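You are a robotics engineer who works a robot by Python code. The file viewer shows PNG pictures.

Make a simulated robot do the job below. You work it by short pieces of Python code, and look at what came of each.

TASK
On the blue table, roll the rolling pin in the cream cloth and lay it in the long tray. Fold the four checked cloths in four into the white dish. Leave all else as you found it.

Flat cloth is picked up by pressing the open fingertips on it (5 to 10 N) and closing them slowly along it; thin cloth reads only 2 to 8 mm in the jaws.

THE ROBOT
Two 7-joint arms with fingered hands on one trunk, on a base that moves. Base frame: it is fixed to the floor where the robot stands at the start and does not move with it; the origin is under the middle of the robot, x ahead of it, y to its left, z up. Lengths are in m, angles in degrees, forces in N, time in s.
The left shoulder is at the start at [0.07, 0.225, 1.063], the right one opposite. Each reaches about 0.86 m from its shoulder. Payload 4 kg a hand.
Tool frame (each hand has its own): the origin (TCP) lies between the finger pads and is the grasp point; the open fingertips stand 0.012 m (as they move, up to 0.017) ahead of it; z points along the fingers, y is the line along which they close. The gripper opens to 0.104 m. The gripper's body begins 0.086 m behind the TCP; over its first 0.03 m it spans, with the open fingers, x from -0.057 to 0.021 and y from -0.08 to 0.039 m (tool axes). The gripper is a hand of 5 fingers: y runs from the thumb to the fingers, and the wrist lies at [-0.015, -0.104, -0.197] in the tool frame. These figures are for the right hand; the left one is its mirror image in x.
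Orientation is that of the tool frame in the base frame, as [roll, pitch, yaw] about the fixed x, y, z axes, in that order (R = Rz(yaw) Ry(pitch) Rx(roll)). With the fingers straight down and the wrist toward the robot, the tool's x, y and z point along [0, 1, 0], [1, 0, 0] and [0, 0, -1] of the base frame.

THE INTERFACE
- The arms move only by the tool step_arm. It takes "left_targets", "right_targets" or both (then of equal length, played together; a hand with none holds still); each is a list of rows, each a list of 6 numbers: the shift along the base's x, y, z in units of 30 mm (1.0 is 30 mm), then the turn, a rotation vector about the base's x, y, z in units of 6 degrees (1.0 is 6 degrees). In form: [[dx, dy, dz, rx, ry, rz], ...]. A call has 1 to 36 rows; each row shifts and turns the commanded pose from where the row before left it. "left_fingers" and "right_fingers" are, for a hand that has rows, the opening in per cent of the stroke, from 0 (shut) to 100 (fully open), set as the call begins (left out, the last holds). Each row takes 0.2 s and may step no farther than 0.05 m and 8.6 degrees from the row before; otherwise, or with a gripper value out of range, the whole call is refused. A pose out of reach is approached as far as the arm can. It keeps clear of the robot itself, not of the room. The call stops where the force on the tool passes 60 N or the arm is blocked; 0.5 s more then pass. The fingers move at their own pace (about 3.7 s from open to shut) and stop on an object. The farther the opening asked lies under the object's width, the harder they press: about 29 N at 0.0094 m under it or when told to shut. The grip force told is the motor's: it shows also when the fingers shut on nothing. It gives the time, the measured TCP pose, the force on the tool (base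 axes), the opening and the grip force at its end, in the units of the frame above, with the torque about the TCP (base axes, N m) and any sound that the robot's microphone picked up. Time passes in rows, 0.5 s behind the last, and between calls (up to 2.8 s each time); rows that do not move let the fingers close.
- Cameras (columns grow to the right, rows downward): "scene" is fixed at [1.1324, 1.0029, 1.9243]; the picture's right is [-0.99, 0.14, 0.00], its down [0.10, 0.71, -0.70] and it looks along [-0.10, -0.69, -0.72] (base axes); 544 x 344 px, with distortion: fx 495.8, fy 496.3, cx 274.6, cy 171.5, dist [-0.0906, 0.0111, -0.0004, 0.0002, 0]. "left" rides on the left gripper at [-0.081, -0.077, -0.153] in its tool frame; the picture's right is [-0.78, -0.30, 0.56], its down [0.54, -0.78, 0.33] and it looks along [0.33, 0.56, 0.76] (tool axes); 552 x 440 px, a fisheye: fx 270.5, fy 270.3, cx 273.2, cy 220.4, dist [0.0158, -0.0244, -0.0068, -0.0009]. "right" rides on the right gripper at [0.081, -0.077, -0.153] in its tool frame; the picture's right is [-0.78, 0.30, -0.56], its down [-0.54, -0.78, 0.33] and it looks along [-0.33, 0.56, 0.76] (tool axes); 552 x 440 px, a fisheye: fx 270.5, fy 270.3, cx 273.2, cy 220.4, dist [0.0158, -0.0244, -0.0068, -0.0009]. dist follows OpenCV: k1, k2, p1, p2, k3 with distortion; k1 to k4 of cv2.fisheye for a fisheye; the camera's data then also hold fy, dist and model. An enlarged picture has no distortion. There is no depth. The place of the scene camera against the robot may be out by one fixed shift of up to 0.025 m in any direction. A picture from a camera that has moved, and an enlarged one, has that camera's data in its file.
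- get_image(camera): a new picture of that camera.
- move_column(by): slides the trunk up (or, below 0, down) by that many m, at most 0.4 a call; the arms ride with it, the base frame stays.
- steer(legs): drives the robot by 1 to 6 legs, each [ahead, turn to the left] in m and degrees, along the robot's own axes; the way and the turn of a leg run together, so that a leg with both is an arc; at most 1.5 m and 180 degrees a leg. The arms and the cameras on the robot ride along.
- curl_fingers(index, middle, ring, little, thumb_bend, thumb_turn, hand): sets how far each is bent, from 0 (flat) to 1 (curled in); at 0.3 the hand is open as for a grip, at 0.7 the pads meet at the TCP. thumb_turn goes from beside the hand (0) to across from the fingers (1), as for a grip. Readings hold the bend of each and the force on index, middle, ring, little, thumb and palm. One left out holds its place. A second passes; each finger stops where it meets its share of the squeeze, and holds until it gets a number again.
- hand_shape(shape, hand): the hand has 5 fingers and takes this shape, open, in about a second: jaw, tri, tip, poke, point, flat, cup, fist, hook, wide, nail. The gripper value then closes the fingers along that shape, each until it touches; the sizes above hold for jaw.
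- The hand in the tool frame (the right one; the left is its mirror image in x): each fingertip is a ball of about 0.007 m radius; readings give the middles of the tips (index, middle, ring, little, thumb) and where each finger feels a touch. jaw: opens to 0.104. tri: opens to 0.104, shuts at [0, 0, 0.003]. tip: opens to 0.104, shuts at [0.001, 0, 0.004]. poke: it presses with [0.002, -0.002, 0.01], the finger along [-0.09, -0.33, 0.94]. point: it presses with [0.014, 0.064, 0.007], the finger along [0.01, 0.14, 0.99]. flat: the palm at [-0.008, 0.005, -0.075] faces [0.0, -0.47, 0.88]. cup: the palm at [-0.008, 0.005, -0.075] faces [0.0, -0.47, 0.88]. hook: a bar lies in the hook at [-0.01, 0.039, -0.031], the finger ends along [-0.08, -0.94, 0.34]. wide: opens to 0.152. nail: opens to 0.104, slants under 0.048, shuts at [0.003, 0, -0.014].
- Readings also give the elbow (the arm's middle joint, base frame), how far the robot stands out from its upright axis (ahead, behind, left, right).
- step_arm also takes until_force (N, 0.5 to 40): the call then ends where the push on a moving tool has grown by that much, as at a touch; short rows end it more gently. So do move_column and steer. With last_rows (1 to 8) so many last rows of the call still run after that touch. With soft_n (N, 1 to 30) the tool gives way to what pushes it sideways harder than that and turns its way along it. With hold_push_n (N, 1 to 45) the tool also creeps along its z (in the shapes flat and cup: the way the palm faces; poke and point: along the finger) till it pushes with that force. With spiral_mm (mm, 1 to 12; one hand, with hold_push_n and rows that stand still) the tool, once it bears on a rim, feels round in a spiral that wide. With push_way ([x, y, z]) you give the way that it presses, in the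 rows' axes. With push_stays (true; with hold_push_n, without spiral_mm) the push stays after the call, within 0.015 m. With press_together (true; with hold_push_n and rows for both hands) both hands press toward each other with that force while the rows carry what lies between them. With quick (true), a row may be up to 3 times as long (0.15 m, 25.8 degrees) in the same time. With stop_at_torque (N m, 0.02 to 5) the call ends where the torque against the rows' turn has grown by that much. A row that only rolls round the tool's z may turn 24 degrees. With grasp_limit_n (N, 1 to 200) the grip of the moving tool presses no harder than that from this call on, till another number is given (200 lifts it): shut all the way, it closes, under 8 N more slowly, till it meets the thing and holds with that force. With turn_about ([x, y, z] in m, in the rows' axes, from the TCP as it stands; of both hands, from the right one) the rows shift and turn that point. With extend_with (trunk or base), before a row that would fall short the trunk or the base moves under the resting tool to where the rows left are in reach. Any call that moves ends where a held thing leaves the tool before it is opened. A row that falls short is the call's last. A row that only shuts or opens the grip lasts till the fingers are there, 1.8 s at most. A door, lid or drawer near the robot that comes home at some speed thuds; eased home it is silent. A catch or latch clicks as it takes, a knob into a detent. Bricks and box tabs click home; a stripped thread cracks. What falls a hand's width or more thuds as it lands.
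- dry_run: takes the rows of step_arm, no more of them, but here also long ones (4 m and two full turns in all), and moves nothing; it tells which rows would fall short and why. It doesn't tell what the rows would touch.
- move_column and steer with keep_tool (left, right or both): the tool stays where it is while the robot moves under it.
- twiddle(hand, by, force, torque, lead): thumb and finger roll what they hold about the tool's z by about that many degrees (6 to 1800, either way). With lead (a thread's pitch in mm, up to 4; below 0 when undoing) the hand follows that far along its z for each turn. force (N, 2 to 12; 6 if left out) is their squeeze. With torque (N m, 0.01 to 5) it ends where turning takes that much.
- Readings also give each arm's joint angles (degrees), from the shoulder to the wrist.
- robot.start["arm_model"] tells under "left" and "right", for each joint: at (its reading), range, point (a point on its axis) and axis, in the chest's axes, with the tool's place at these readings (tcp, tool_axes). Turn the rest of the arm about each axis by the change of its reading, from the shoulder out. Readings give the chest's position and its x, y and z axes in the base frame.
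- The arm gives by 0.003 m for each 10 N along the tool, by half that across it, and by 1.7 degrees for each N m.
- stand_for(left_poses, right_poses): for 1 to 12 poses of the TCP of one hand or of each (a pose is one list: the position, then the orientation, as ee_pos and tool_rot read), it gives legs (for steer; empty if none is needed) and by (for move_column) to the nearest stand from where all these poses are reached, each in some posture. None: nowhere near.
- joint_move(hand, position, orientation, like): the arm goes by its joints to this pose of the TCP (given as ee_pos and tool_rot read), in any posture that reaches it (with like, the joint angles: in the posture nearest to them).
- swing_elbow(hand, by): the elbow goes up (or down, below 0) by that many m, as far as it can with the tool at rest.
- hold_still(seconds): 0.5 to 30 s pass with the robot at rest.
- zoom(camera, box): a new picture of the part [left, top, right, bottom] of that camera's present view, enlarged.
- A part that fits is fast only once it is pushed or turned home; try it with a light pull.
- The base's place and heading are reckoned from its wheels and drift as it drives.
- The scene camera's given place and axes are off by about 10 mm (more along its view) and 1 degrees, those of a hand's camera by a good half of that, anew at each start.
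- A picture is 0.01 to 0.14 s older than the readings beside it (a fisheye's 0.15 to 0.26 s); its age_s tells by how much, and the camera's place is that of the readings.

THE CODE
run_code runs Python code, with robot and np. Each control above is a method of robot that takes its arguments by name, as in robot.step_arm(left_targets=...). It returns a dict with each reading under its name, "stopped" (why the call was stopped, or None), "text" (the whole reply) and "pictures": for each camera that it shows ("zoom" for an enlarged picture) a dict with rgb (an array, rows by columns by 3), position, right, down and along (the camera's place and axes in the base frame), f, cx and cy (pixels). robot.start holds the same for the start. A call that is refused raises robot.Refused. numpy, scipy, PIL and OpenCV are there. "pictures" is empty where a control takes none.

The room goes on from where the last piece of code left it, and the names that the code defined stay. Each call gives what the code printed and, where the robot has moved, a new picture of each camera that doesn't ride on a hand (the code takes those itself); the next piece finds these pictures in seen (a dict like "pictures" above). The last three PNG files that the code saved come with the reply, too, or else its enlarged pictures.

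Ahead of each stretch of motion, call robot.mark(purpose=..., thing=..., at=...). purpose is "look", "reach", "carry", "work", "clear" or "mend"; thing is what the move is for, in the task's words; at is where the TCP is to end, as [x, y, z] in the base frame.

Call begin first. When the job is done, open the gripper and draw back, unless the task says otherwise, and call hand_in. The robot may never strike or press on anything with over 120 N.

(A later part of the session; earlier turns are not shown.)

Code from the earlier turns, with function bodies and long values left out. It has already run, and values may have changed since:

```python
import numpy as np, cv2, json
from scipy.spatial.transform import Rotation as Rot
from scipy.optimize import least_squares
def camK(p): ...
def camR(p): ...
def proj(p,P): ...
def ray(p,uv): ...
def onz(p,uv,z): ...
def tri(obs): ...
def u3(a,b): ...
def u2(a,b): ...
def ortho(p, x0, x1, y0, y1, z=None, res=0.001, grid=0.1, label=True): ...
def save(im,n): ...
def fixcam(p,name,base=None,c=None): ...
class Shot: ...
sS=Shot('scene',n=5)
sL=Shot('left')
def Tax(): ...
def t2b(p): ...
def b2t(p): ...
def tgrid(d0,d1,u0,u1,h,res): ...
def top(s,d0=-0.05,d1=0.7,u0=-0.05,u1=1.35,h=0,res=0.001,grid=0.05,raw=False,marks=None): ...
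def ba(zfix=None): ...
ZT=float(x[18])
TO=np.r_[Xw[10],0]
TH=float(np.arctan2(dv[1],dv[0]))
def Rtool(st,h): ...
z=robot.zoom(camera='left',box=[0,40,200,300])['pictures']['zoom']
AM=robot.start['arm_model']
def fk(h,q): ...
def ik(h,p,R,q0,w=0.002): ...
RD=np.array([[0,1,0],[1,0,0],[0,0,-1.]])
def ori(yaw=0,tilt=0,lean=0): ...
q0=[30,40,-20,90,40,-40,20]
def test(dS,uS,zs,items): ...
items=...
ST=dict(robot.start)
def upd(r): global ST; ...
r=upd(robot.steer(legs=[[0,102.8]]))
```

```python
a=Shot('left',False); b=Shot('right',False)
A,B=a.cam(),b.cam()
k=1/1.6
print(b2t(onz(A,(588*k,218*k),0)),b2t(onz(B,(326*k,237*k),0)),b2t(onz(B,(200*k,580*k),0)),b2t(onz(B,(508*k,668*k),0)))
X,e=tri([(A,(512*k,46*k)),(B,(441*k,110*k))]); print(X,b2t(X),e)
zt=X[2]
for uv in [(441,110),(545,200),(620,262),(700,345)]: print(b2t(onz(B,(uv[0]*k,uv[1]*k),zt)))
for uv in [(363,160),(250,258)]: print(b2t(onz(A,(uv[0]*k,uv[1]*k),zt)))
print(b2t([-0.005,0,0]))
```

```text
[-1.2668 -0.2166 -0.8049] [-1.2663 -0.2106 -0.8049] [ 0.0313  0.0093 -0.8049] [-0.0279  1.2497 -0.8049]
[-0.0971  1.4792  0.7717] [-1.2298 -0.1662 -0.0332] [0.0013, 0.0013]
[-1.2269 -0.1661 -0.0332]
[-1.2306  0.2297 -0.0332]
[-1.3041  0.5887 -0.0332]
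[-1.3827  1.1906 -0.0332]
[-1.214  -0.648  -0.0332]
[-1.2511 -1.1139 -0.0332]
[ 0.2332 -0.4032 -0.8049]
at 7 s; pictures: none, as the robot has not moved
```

```python
r=upd(robot.steer(legs=[[0.26,-1.5],[0.644,-90],[0.55,0]]))
def where():
    x,y,hd=ST['robot x, y, heading']; t=b2t([x,y,0]); return t[0],t[1],hd-(np.degrees(TH)-90)
print(ST['robot x, y, heading'],where())
b=Shot('right',False); a=Shot('left',False)
save(top(b,u1=1.45,d1=0.8,d0=-0.2),'a.png'); save(top(a,u1=1.45,d1=0.8,d0=-0.2),'b.png')
```

```text
[0.7721, 0.8525, 11.4] (np.float64(-0.42649762253916884), np.float64(0.54305484176737), np.float64(88.6318474252063))
at 16 s; pictures: scene, a.png, b.png
```

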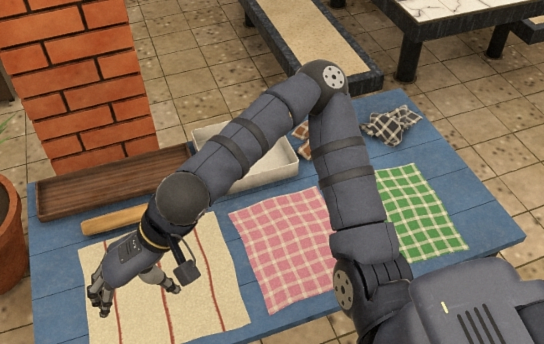

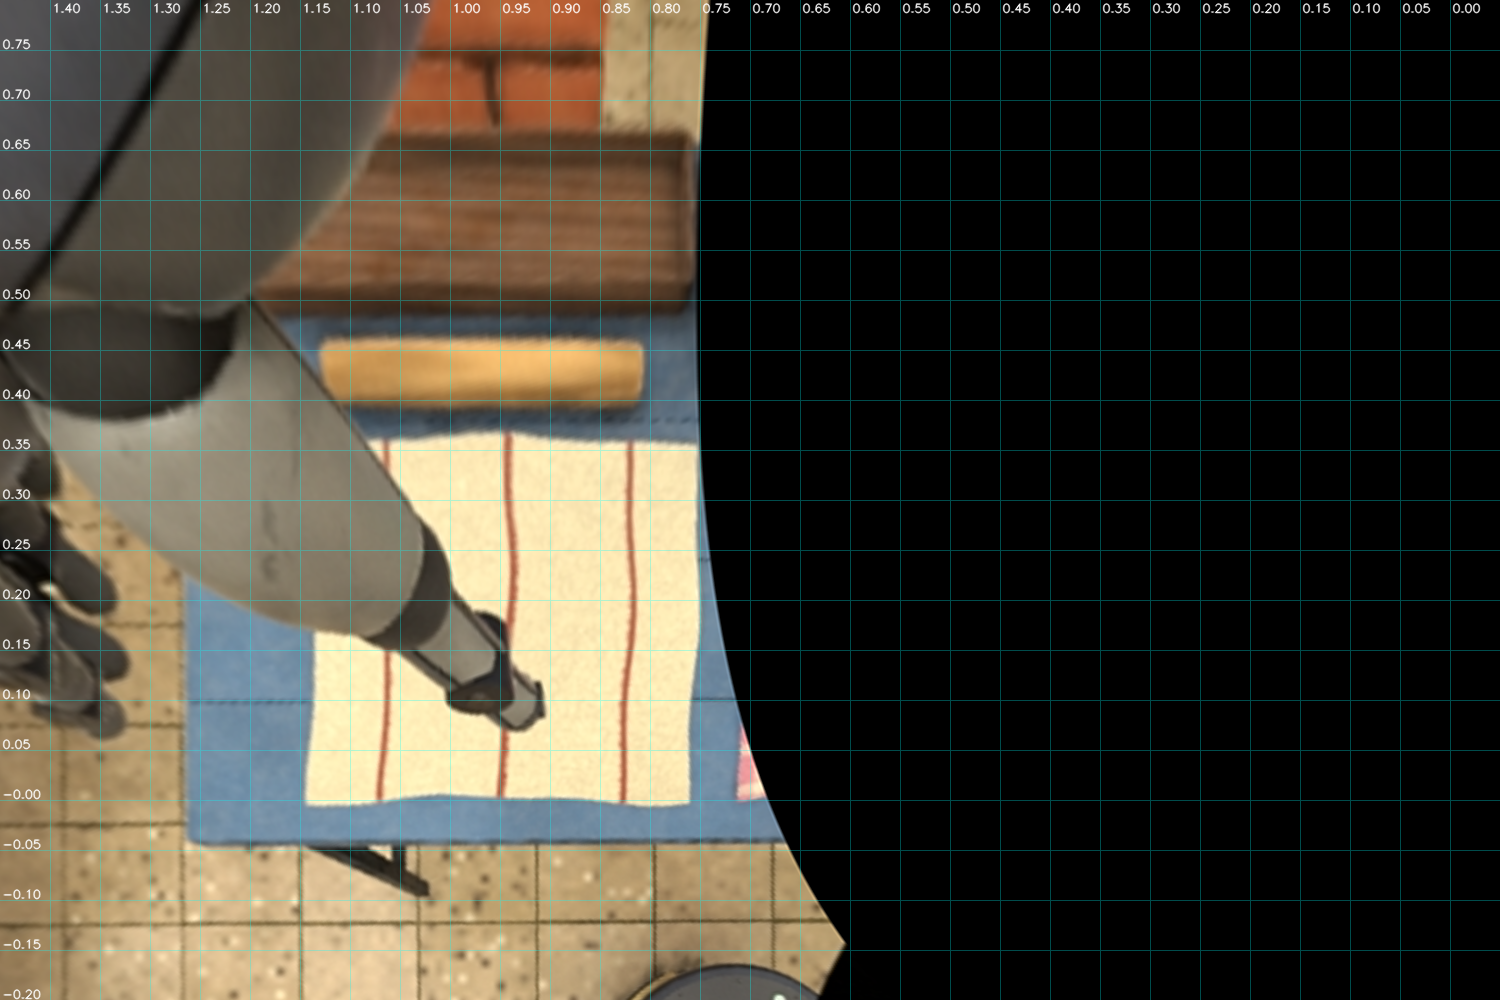

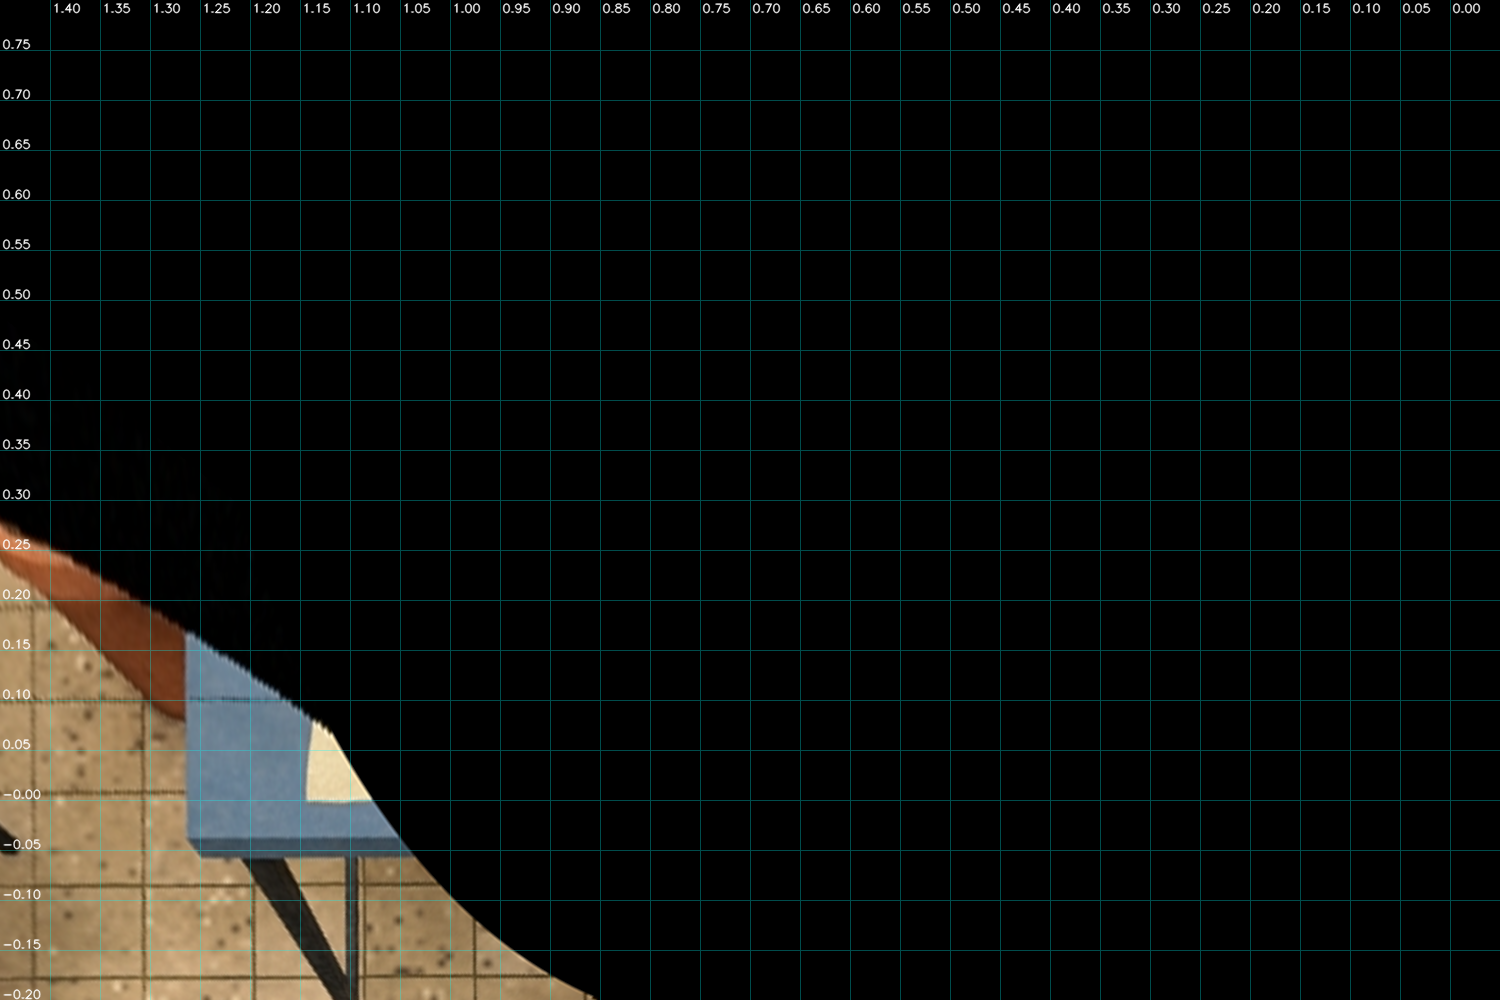

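```python
TO0=TO.copy(); TH0=TH
def shift_frame(dd,du,dth=0,about=(0.2,0.8)):
    "features appear at map + (dd,du), turned by dth degrees about 'about'"
    global TO,TH
    c=t2b([about[0]+dd,about[1]+du,0]); TH+=np.radians(dth); TO=TO+(c-t2b([about[0],about[1],0]))
def mk(O,th,z):
    A=np.array([[np.sin(th),-np.cos(th),0],[np.cos(th),np.sin(th),0],[0,0,1]]).T
    return A,O+np.array([0,0,z])
def tcam(s,p=None):
    "corrected camera, in table coordinates"
    q=fixcam(s.base if p is None else p,s.name,s.base); A,O=(mk(TO0,TH0,ZT0) if s.name=='scene' else mk(TO,TH,ZT))
    q['position']=(q['position']-O)@A
    for k in('right','down','along'): q[k]=q[k]@A
    return q
ZT0=ZT
_top=top
def top(s,*a,**k):
    global TO,TH,ZT
    if s.name!='scene': return _top(s,*a,**k)
    keep=(TO,TH,ZT); TO,TH,ZT=TO0,TH0,ZT0
    try: return _top(s,*a,**k)
    finally: TO,TH,ZT=keep
shift_frame(-0.037,-0.032); print(where())
r=upd(robot.steer(legs=[[0.115,0],[0.168,-88.6]]))
print(where())
b=Shot('right',False); a=Shot('left',False)
save(top(b,u1=1.45,d1=0.8,d0=-0.2),'a.png'); save(top(a,u1=1.45,d1=0.8,d0=-0.2),'b.png')
```

```text
(np.float64(-0.38949762253916886), np.float64(0.5750548417673701), np.float64(88.6318474252063))
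(np.float64(-0.27453540882475186), np.float64(0.7954985067203025), np.float64(-3.768152574793703))
at 21 s; pictures: scene, a.png, b.png
```

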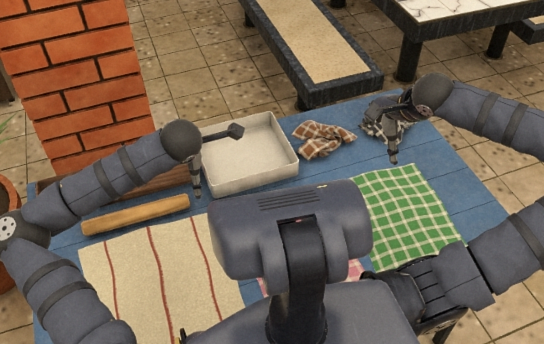

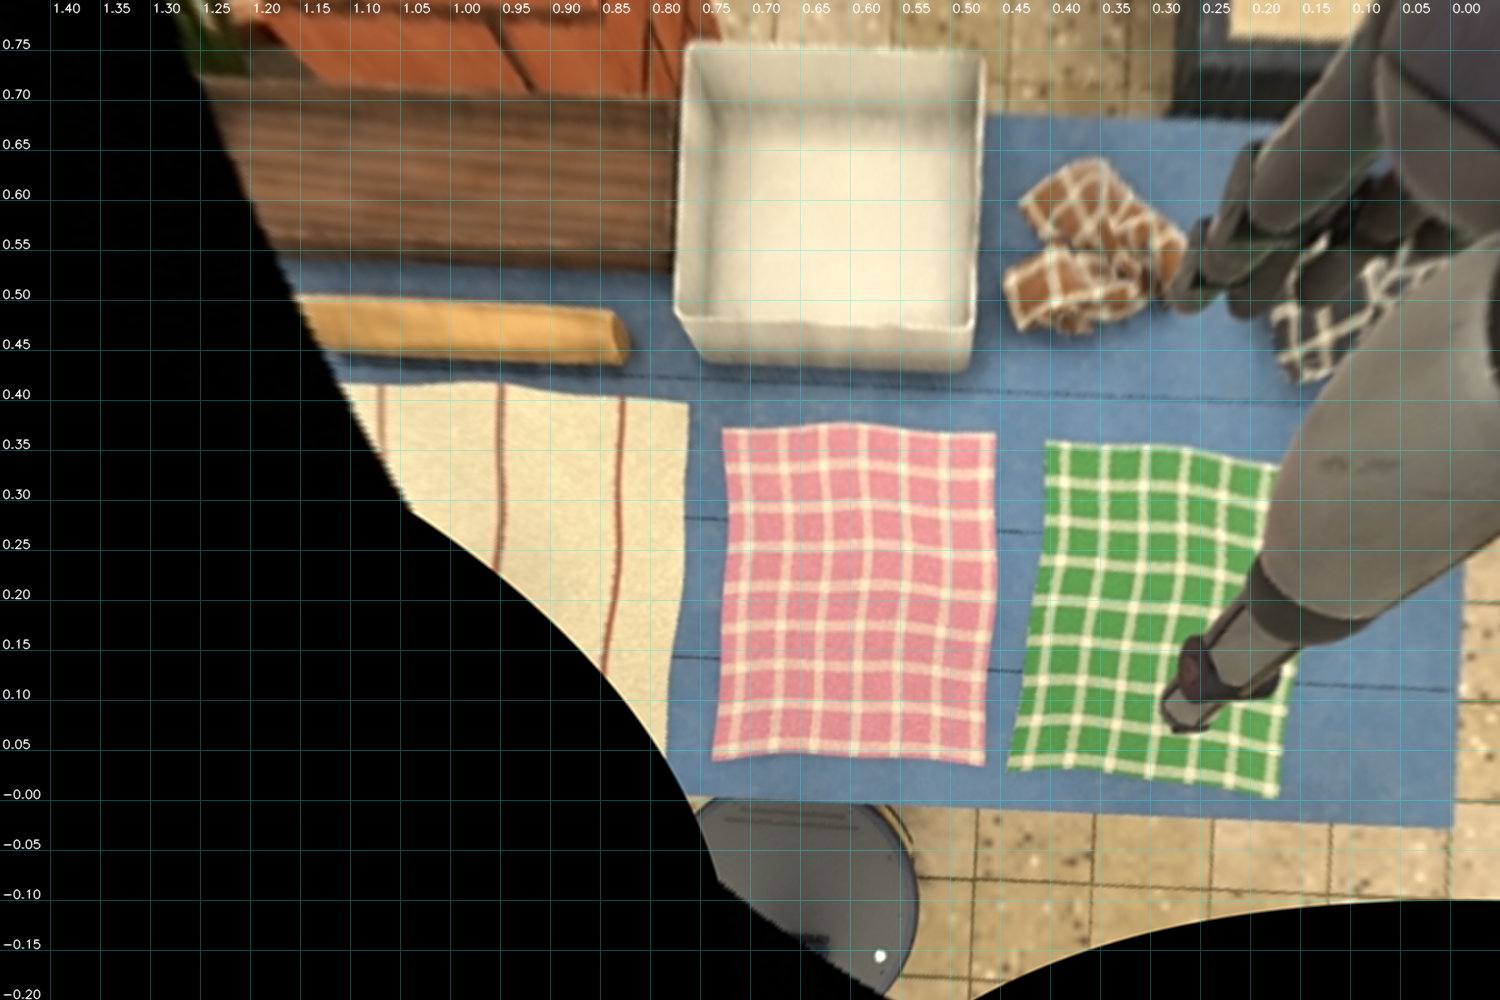

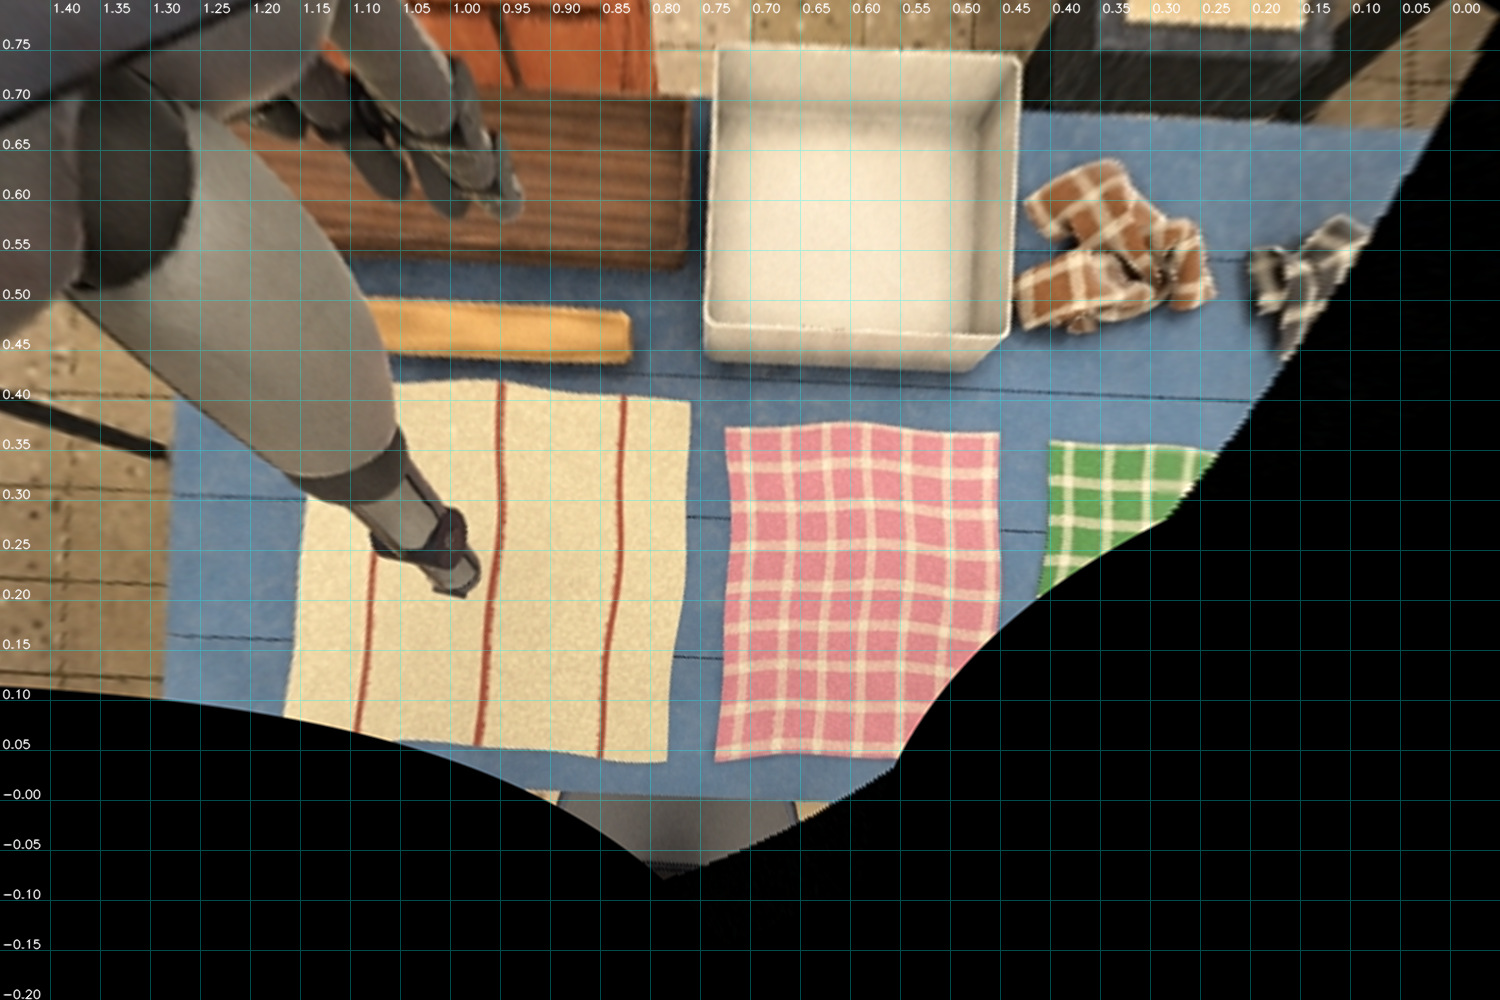

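```python
shift_frame(-0.002,-0.013,-2.3,about=(0.21,0.61))
BOX=(-0.05,0.75,-0.05,1.35)
REF=top(sS,*BOX,h=0.002,grid=0)
def gray(im):
    g=im.astype(np.float32).mean(2); return g-cv2.GaussianBlur(g,(0,0),12)
def matches(s,ref=None,step=30,hw=28,sr=14,thr=0.8,ok=None,h=0.002):
    ref=REF if ref is None else ref
    im=top(s,*BOX,h=h,grid=0); g=gray(im); R=gray(cv2.GaussianBlur(ref,(0,0),1.0)); out=[]
    for r in range(hw+sr,R.shape[0]-hw-sr,step):
        for c in range(hw+sr,R.shape[1]-hw-sr,step):
            d,u=BOX[1]-r/1000,BOX[3]-c/1000
            if ok is not None and not ok(d,u): continue
            T=R[r-hw:r+hw+1,c-hw:c+hw+1]; gx=np.diff(T,axis=1)[:-1]; gy=np.diff(T,axis=0)[:,:-1]
            ev=np.linalg.eigvalsh(np.array([[np.mean(gx*gx),np.mean(gx*gy)],[np.mean(gx*gy),np.mean(gy*gy)]]))
            if ev[0]<3: continue
            W=g[r-hw-sr:r+hw+sr+1,c-hw-sr:c+hw+sr+1]
            if (im[r-hw:r+hw,c-hw:c+hw].sum(2)==0).any(): continue
            m=cv2.matchTemplate(W,T,cv2.TM_CCOEFF_NORMED); _,mx,_,(x,y)=cv2.minMaxLoc(m)
            if mx<thr or x in(0,2*sr) or y in(0,2*sr): continue
            sx=0.5*(m[y,x-1]-m[y,x+1])/(m[y,x-1]-2*m[y,x]+m[y,x+1]); sy=0.5*(m[y-1,x]-m[y+1,x])/(m[y-1,x]-2*m[y,x]+m[y+1,x])
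            out.append((d,u,d-(y+sy-sr)/1000,u-(x+sx-sr)/1000))
    return np.array(out).reshape(-1,4)
flat=lambda d,u:0.0<d<0.385
def simfit(m):
    a=m[:,0]+1j*m[:,1]; b=m[:,2]+1j*m[:,3]; k=np.ones(len(a),bool)
    for i in range(3):
        am,bm=a[k].mean(),b[k].mean(); s=((b[k]-bm)*np.conj(a[k]-am)).sum()/(abs(a[k]-am)**2).sum(); e=abs(bm+s*(a-am)-b); k=e<max(0.002,2.5*np.median(e))
    return dict(n=int(k.sum()),c=(round(am.real,3),round(am.imag,3)),d=(round((bm-am).real,4),round((bm-am).imag,4)),rot=round(np.degrees(np.angle(s)),2),scale=round(abs(s),4),rms=round(float(np.sqrt((e[k]**2).mean())),4))
sL1,sR1=a,b
for s_ in(sL1,sR1): print(simfit(matches(s_,ok=flat)))
```

```text
{'n': 141, 'c': (np.float64(0.235), np.float64(0.637)), 'd': (np.float64(0.0008), np.float64(-0.0039)), 'rot': np.float64(-0.19), 'scale': np.float64(1.0007), 'rms': 0.0005}
{'n': 217, 'c': (np.float64(0.218), np.float64(0.508)), 'd': (np.float64(-0.0004), np.float64(-0.0014)), 'rot': np.float64(-0.21), 'scale': np.float64(0.9968), 'rms': 0.0005}
at 21 s; pictures: none, as the robot has not moved
```

```python
shift_frame(0.0002,-0.0026,-0.2,about=(0.225,0.57)); print(where())
from scipy.interpolate import PchipInterpolator
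from scipy.spatial.transform import Slerp
def pose(h): return b2t(ST[h+'_ee_pos']), Tax().T@Rtool(ST,h)
def plan(W,v=0.036,w=6.5,n=None,hold=0,ease=2.5):
    "W: {hand:[(p,R),...]} table coordinates, the same number of points per hand"
    P={h:[pose(h)]+[(np.array(p,float),R) for p,R in l] for h,l in W.items()}
    m=len(next(iter(P.values()))); cost=[]
    for i in range(1,m):
        cost.append(max(0.05,max(max(np.linalg.norm(P[h][i][0]-P[h][i-1][0])/v,np.degrees(Rot.from_matrix(P[h][i][1]@P[h][i-1][1].T).magnitude())/w) for h in P)))
    s=np.r_[0,np.cumsum(cost)]; N=n or int(np.ceil(s[-1]+ease))
    while True:
        k=np.arange(N)+0.5; sp=np.minimum(1,np.minimum(k,N-k)/max(ease,1e-3)); t=np.r_[0,np.cumsum(sp)]/sp.sum()*s[-1]; t=np.clip(t,0,s[-1])
        out={}; okk=True
        for h in P:
            pp=PchipInterpolator(s,np.array([a for a,_ in P[h]]))(t); RR=Slerp(s,Rot.from_matrix([b for _,b in P[h]]))(t)
            dp=np.diff(pp,axis=0)@Tax().T; dr=np.degrees((RR[1:]*RR[:-1].inv()).as_rotvec())@Tax().T
            okk&=np.linalg.norm(dp,axis=1).max()<0.049 and np.linalg.norm(dr,axis=1).max()<8.4
            out[h+'_targets']=np.c_[dp/0.03,dr/6].round(5).tolist()+[[0]*6]*hold
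        if okk: return out
        N+=1
def show(hs=('left','right')):
    for h in hs:
        p,R=pose(h); e=Rot.from_matrix(R@RD.T).as_euler('ZYX',degrees=True)
        print(h,'p',p.round(4),'yaw/tilt/lean',(e*[1,-1,1]).round(1),'w',ST[h+'_gripper_width'],'gf',ST[h+'_grip_force'],'F',(np.array(ST[h+'_contact_force'])@Tax()).round(1),'ff',ST[h+'_finger forces'],'q',np.round(ST[h+'_joint angles']).astype(int))
    print('t',ST['time'],'chest z',ST['chest position'][2])
def dry(W,**k):
    r=robot.dry_run(**plan(W,**k)); print(r['text'][:900]); return r
def go(W,f=None,v=0.036,w=6.5,n=None,hold=0,ease=2.5,quiet=False,**kw):
    a=plan(W,v,w,n,hold,ease)
    for h,x in (f or {}).items(): a[h+'_fingers']=x
    N=len(a[next(iter(W))+'_targets'])
    for i in range(0,N,36):
        r=upd(robot.step_arm(**{k:(x[i:i+36] if k.endswith('targets') else x) for k,x in a.items()},**kw))
        if r['stopped']: break
    extra=[l for l in r['text'].split('\n') if not l.startswith(('left_','right_','time','trunk travel','robot x','stands','chest'))]
    if extra: print(extra)
    if not quiet: show(list(W))
    return r
def still(hs,n,f=None,quiet=False,**kw):
    a={h+'_targets':[[0]*6]*n for h in hs}
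    for h,x in (f or {}).items(): a[h+'_fingers']=x
    r=upd(robot.step_arm(**a,**kw))
    extra=[l for l in r['text'].split('\n') if not l.startswith(('left_','right_','time','trunk travel','robot x','stands','chest'))]
    if extra: print(extra)
    if not quiet: show(hs)
    return r
def mark(pu,th,p): robot.mark(purpose=pu,thing=th,at=[round(float(x),3) for x in t2b(p)])
show()
dry({'left':[([0.43,0.995,0.12],ori(0,5)),([0.4406,0.995,0.023],ori(0,5)),([0.42,0.99,0.08],ori(0,5)),([0.17,0.982,0.025],ori(0,0)),([0.065,1.10,0.012],ori(-10,0))]})
dry({'right':[([0.1,0.80,0.15],ori(15,0)),([0.065,0.87,0.012],ori(15,0)),([0.23,0.87,0.05],ori(15,0)),([0.1,0.87,0.03],ori(10,28)),([0.45,0.87,0.0],ori(10,28))]})
```

```text
(np.float64(-0.2810831344394037), np.float64(0.7898083637752654), np.float64(-1.268152574793703))
left p [0.2411 0.8381 0.3318] yaw/tilt/lean [-1.2  0.   0. ] w 0.1037 gf 0.0 F [ 0.7 -0.7  0.3] ff [0.1, 0.0, 0.0, 0.1, 0.1, 0.0] q [ 95  29 -75 111  63 -98  77]
right p [0.1387 0.4519 0.3913] yaw/tilt/lean [-1.4 -0.1  0. ] w 0.1037 gf 0.2 F [-1.2 -0.9 -1.4] ff [0.0, 0.0, 0.0, 0.0, 0.0, 0.0] q [ 11 121   8 126 103 -58  41]
t 21.4 chest z 1.2227
every row is in reach
left fingertips at the last pose, as now bent (base frame): [[1.373, 0.446, 0.814], [1.39, 0.445, 0.813], [1.407, 0.444, 0.817], [1.422, 0.447, 0.836], [1.379, 0.563, 0.815]]
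Traceback (most recent call last):
  File "code15", line 52, in <module>
    dry({'right':[([0.1,0.80,0.15],ori(15,0)),([0.065,0.87,0.012],ori(15,0)),([0.23,0.87,0.05],ori(15,0)),([0.1,0.87,0.03],ori(10,28)),([0.45,0.87,0.0],ori(10,28))]})
    ~~~^^^^^^^^^^^^^^^^^^^^^^^^^^^^^^^^^^^^^^^^^^^^^^^^^^^^^^^^^^^^^^^^^^^^^^^^^^^^^^^^^^^^^^^^^^^^^^^^^^^^^^^^^^^^^^^^^^^^^^^^^^^^^^^^^^^^^^^^^^^^^^^^^^^^^^^^^^^^^^^
  File "code15", line 29, in dry
    r=robot.dry_run(**plan(W,**k)); print(r['text'][:900]); return r
Refused: the rows must be a list of 1 to 36 entries
at 21 s; pictures: scene
```

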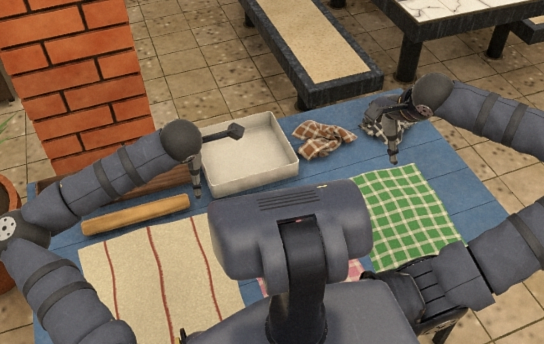

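```python
def dry(W,**k):
    a={}
    for h,l in W.items():
        P=[pose(h)]+[(np.array(p,float),R) for p,R in l]
        a[h+'_targets']=[np.r_[Tax()@(P[i+1][0]-P[i][0])/0.03,Tax()@np.degrees(Rot.from_matrix(P[i+1][1]@P[i][1].T).as_rotvec())/6].tolist() for i in range(len(l))]
    r=robot.dry_run(**a); print('\n'.join(l for l in r['text'].split('\n') if 'fingertips at' not in l)[:1200]); return r
dry({'right':[([0.1,0.80,0.15],ori(15,0)),([0.065,0.87,0.012],ori(15,0)),([0.23,0.87,0.05],ori(15,0)),([0.1,0.87,0.03],ori(10,28)),([0.45,0.87,0.0],ori(10,28))]})
mark('reach','rolling pin',[0.4406,0.995,0.023])
go({'left':[([0.40,0.975,0.17],ori(0,4)),([0.438,0.995,0.085],ori(0,4))]},f={'left':74})
s=Shot('left',n=2)
save(top(s,0.1,0.7,0.7,1.3,h=0.0227,res=0.0006),'a.png'); save(cv2.resize(s.base['rgb'],None,fx=1.6,fy=1.6,interpolation=cv2.INTER_CUBIC),'b.png')
```

```text
right hand would fall short: row 1, 2, 3, 4, 5 (row 1: joint 1, 2 at its end (1 is at the shoulder); short by 0.104 m and 4.0 degrees; another posture of the arm reaches the last pose; with extend_with the robot looks for a place from which the rows are in reach)
["left joints allow a turn about the tool's z of: [70.0, -80.0]"]
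left p [0.4387 0.995  0.0843] yaw/tilt/lean [-0.4  4.   0.2] w 0.0781 gf 0.1 F [-0.2  0.7  1.5] ff [0.1, 0.1, 0.0, 0.0, 0.0, 0.0] q [ 71  34 -84  70  46 -50  51]
t 24.3 chest z 1.2226
at 24 s; pictures: scene, a.png, b.png
```

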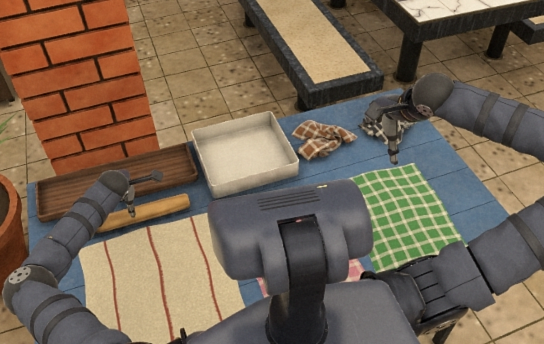

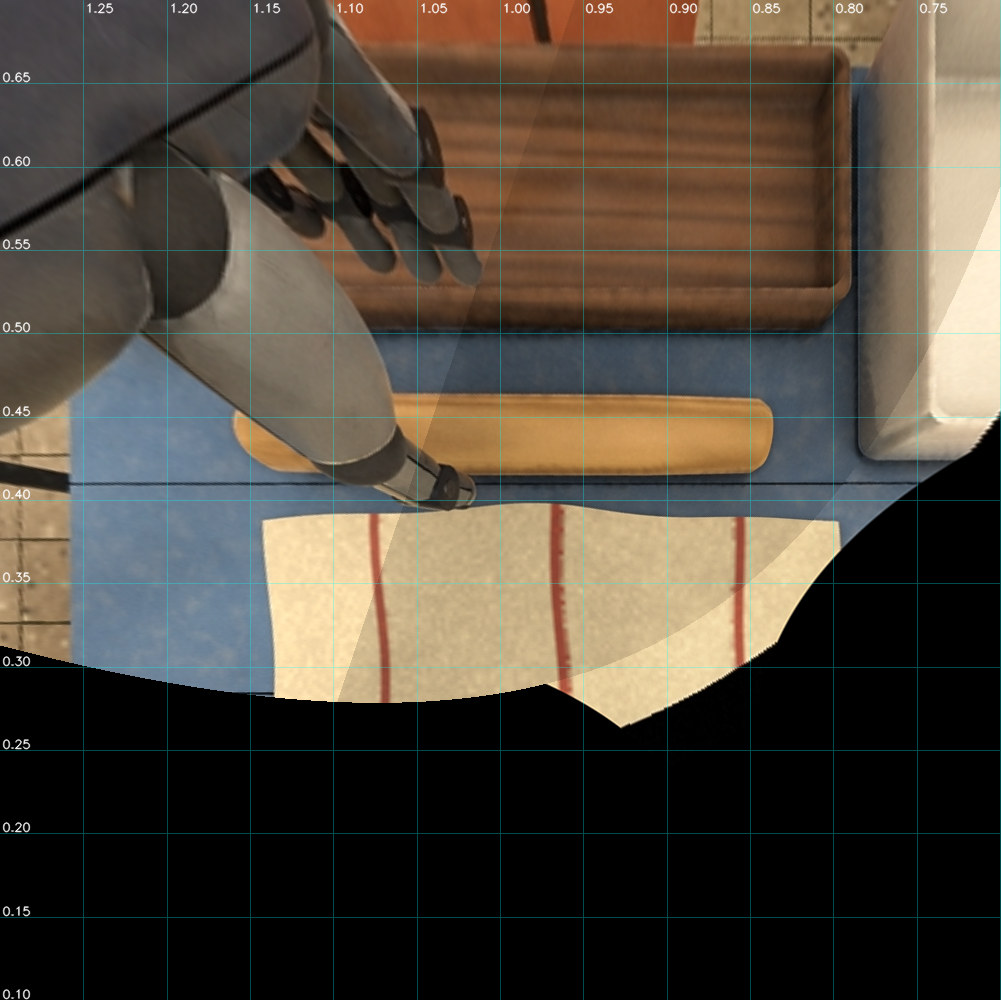

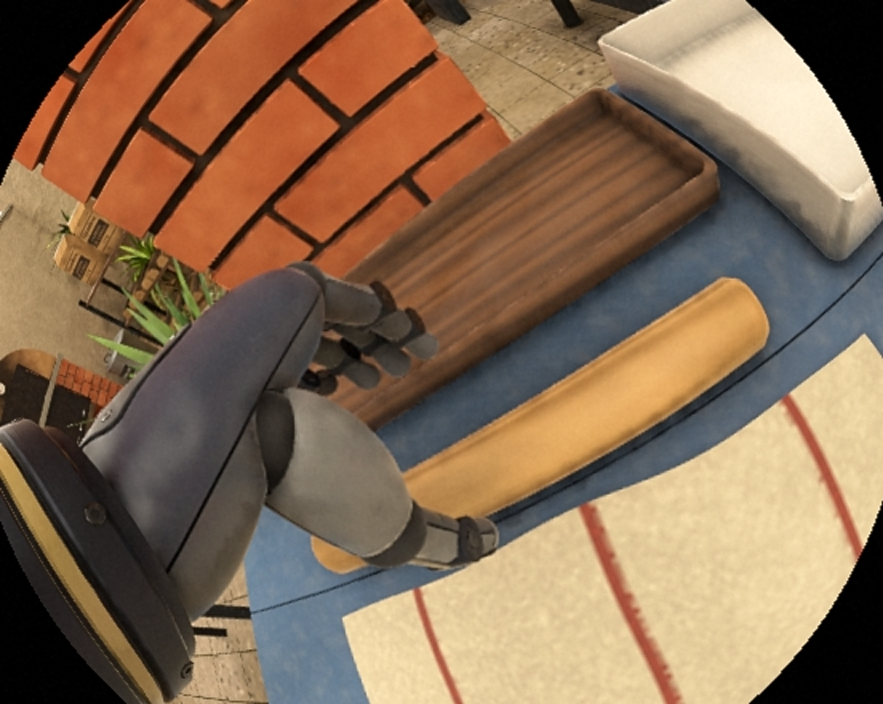

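```python
go({'left':[([0.440,0.994,0.023],ori(0,2))]},v=0.02)
still(['left'],8,f={'left':20},grasp_limit_n=18)
print(ST['left_fingertips'])
```

```text
["left joints allow a turn about the tool's z of: [20.0, -70.0]"]
left p [0.4399 0.9941 0.0243] yaw/tilt/lean [ 0.  2. -0.] w 0.0781 gf 0.1 F [-0.4  0.7  0.9] ff [0.1, 0.0, 0.0, 0.1, 0.1, 0.1] q [ 66  30 -84  61  45 -45  49]
t 26.4 chest z 1.2225
["left joints allow a turn about the tool's z of: [20.0, -70.0]"]
left p [0.4399 0.9941 0.0245] yaw/tilt/lean [0.1 2.  0. ] w 0.0336 gf 17.7 F [-0.3  0.5  1. ] ff [8.9, 6.5, 2.3, 0.0, 18.4, 0.0] q [ 66  30 -84  61  45 -45  49]
t 29.1 chest z 1.2226
[[-0.0048, 0.025, 0.0045], [0.011, 0.0248, 0.0034], [0.0273, 0.0239, -0.0004], [0.0432, 0.0187, -0.0122], [-0.001, -0.0273, 0.0028]]
at 29 s; pictures: scene
```

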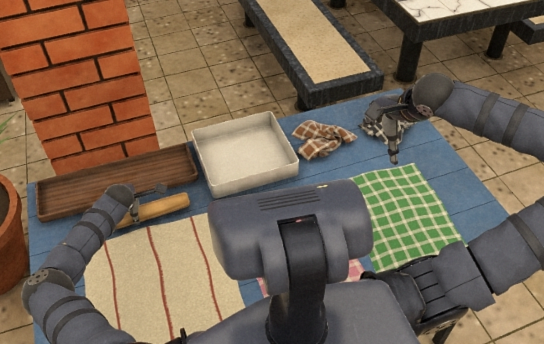

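```python
def peek(c,n='b.png',k=1.6):
    s=Shot(c,False); save(cv2.resize(s.base['rgb'],None,fx=k,fy=k,interpolation=cv2.INTER_CUBIC),n); return s
peek('left','a.png')
mark('carry','rolling pin',[0.17,0.981,0.027])
go({'left':[([0.425,0.994,0.06],ori(0,2)),([0.30,0.987,0.075],ori(0,2)),([0.175,0.981,0.048],ori(0,2))]},v=0.03)
s=peek('left')
save(top(s,0.0,0.45,0.7,1.3,h=0.047,res=0.0006),'c.png')
```

```text
["left joints allow a turn about the tool's z of: [50.0, -90.0]"]
left p [0.1748 0.9815 0.0478] yaw/tilt/lean [ 0.1  2.  -0.1] w 0.0333 gf 18.1 F [ 2.1  0.1 -2.3] ff [8.2, 5.8, 2.7, 0.1, 17.8, 0.0] q [ 55  58 -88 127  19 -71  84]
t 32.1 chest z 1.2227
at 32 s; pictures: scene, a.png, b.png, c.png
```

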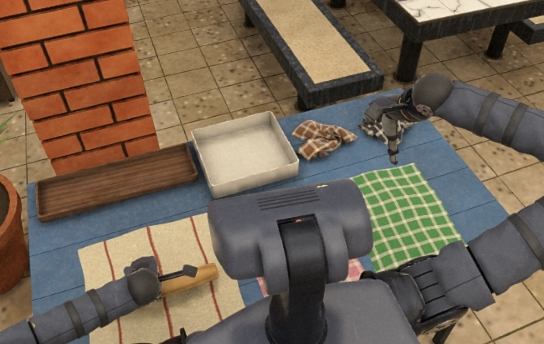

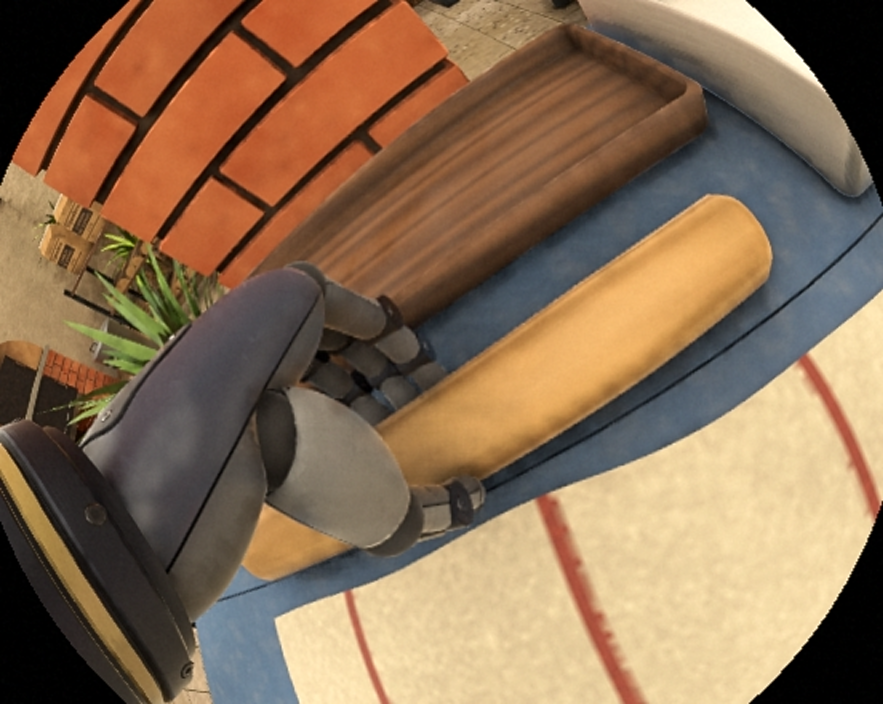

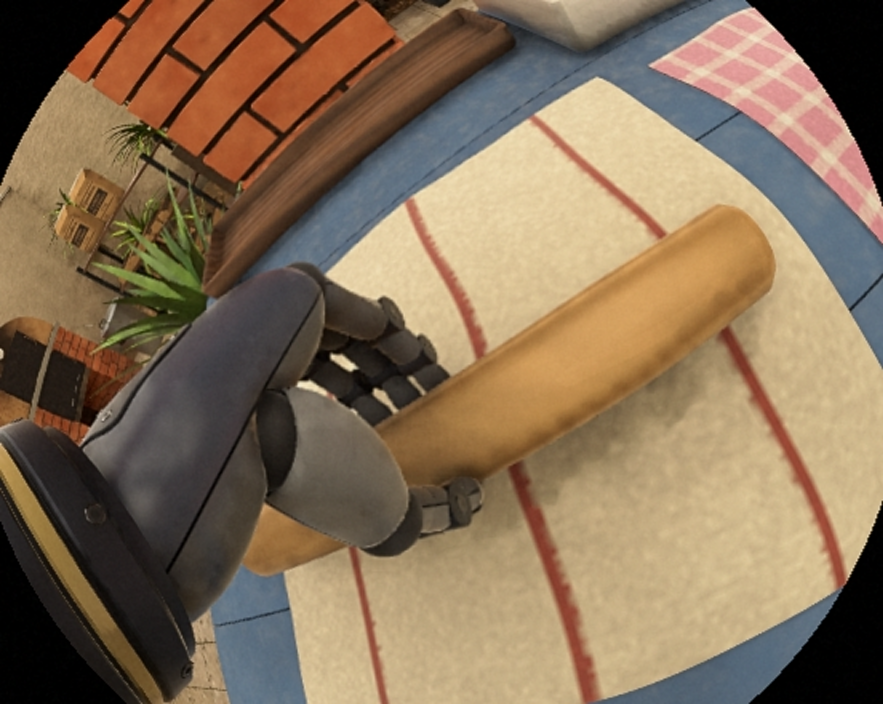

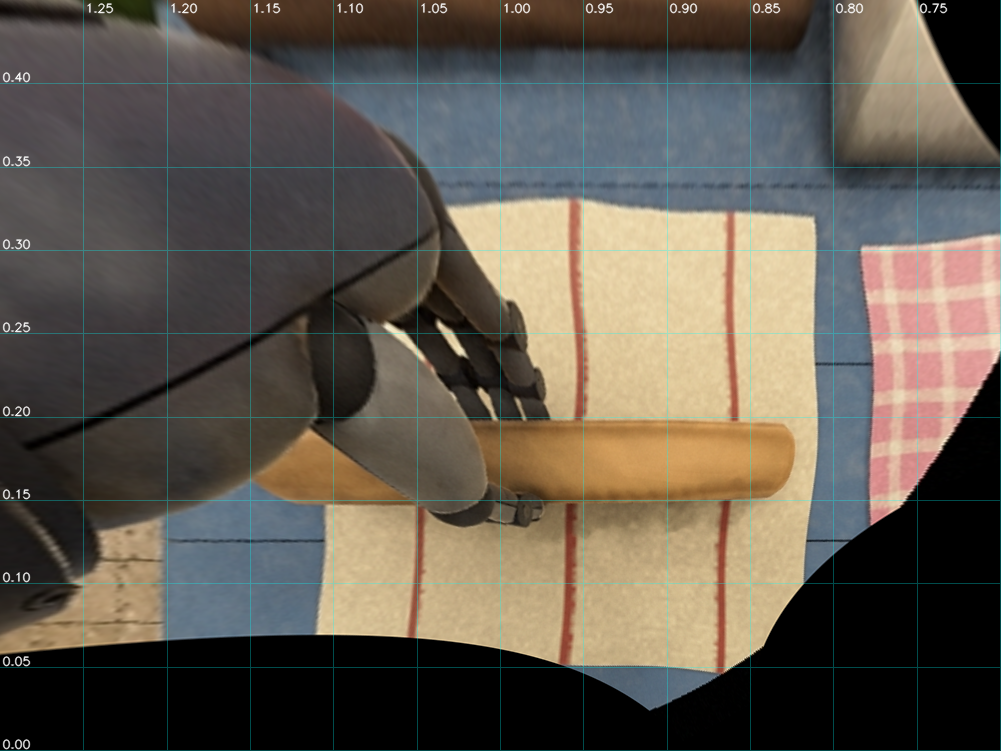

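```python
go({'left':[([0.172,0.981,0.022],ori(0,2))]},v=0.005,ease=1,until_force=5)
s=peek('left','a.png')
```

```text
STOPPED: stopped in row 7 (left hand): the force on the tool changed by as much as was asked; the commanded pose now lies on the row's line, as far along as the tool got
["left joints allow a turn about the tool's z of: [50.0, -100.0]", "stopped in row 7 (left hand): the force on the tool changed by as much as was asked; the commanded pose now lies on the row's line, as far along as the tool got"]
left p [0.1723 0.98   0.0257] yaw/tilt/lean [ 0.1  1.9 -0.1] w 0.0333 gf 17.8 F [ 0.8  0.1 -1. ] ff [8.6, 5.7, 2.6, 0.0, 17.9, 0.1] q [ 54  57 -90 125  16 -69  85]
t 34.1 chest z 1.2225
at 34 s; pictures: scene, a.png
```

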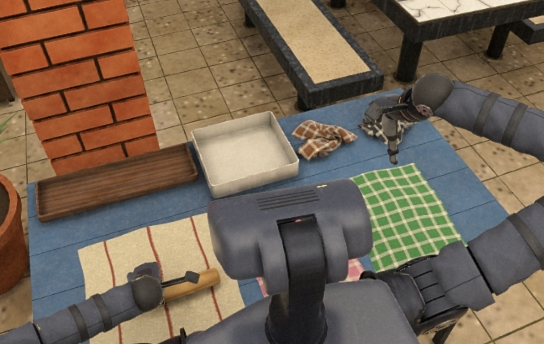

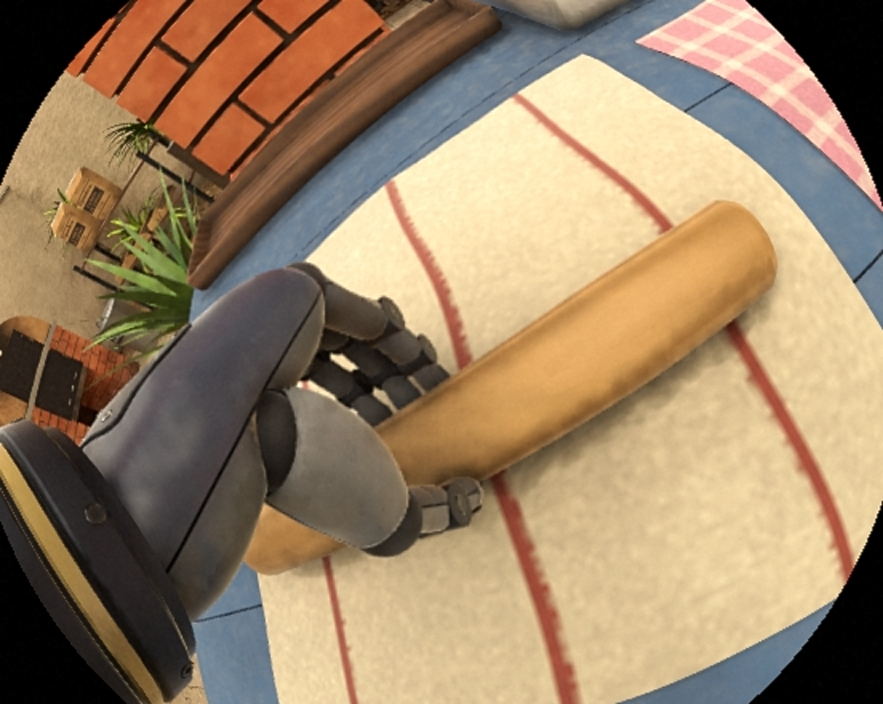

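```python
mark('clear','rolling pin',[0.10,1.08,0.09])
still(['left'],4,f={'left':60},grasp_limit_n=200)
go({'left':[([0.168,0.985,0.07],ori(-2,2)),([0.075,1.10,0.07],ori(-12,2))]},v=0.03)
def toB(p,R): return [float(x) for x in t2b(p)],[float(x) for x in Rot.from_matrix(Tax()@R).as_euler('xyz',degrees=True)]
def toC(p,R):
    C=np.array(ST['chest axes']).T; return C.T@(t2b(p)-np.array(ST['chest position'])),C.T@Tax()@R
def ikT(h,p,R,q0=None,w=0.002):
    a,b=toC(p,R); q,e,er,pts=ik(h,a,b,np.array(ST[h+'_joint angles'] if q0 is None else q0,float),w)
    C=np.array(ST['chest axes']).T
    return q.round(0),round(e,4),round(er,1),b2t(pts[3]@C.T+np.array(ST['chest position'])).round(2)
for q0 in ([45,25,-85,120,10,-80,60],[20,15,-63,125,-10,-85,35]): print(ikT('right',[0.075,0.865,0.07],ori(15,2),q0))
s=peek('left','a.png'); save(top(s,-0.05,0.45,0.7,1.3,h=0.001,res=0.0006),'c.png')
```

```text
["left joints allow a turn about the tool's z of: [50.0, -100.0]"]
left p [0.1724 0.9799 0.0256] yaw/tilt/lean [ 0.1  2.  -0.1] w 0.0636 gf 0.0 F [0.5 0.1 1.1] ff [0.0, 0.0, 0.0, 0.1, 0.1, 0.0] q [ 54  57 -90 124  16 -69  85]
t 35.9 chest z 1.2226
["left joints allow a turn about the tool's z of: [20.0, -110.0]"]
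left p [0.0746 1.1001 0.0692] yaw/tilt/lean [-12.    1.9  -0.2] w 0.0638 gf 0.1 F [ 1.6 -0.2  0.8] ff [0.1, 0.0, 0.0, 0.0, 0.0, 0.0] q [ 49  94 -91 139  16 -39  71]
t 38.6 chest z 1.2226
(array([  63.,    9., -101.,  120.,   21.,  -96.,   95.]), np.float64(0.0), np.float64(0.0), array([0.07, 0.53, 0.27]))
(array([ 12.,  -0., -61., 120., -17., -98.,  40.]), np.float64(0.0), np.float64(0.0), array([-0.14,  0.58,  0.1 ]))
at 39 s; pictures: scene, a.png, c.png
```

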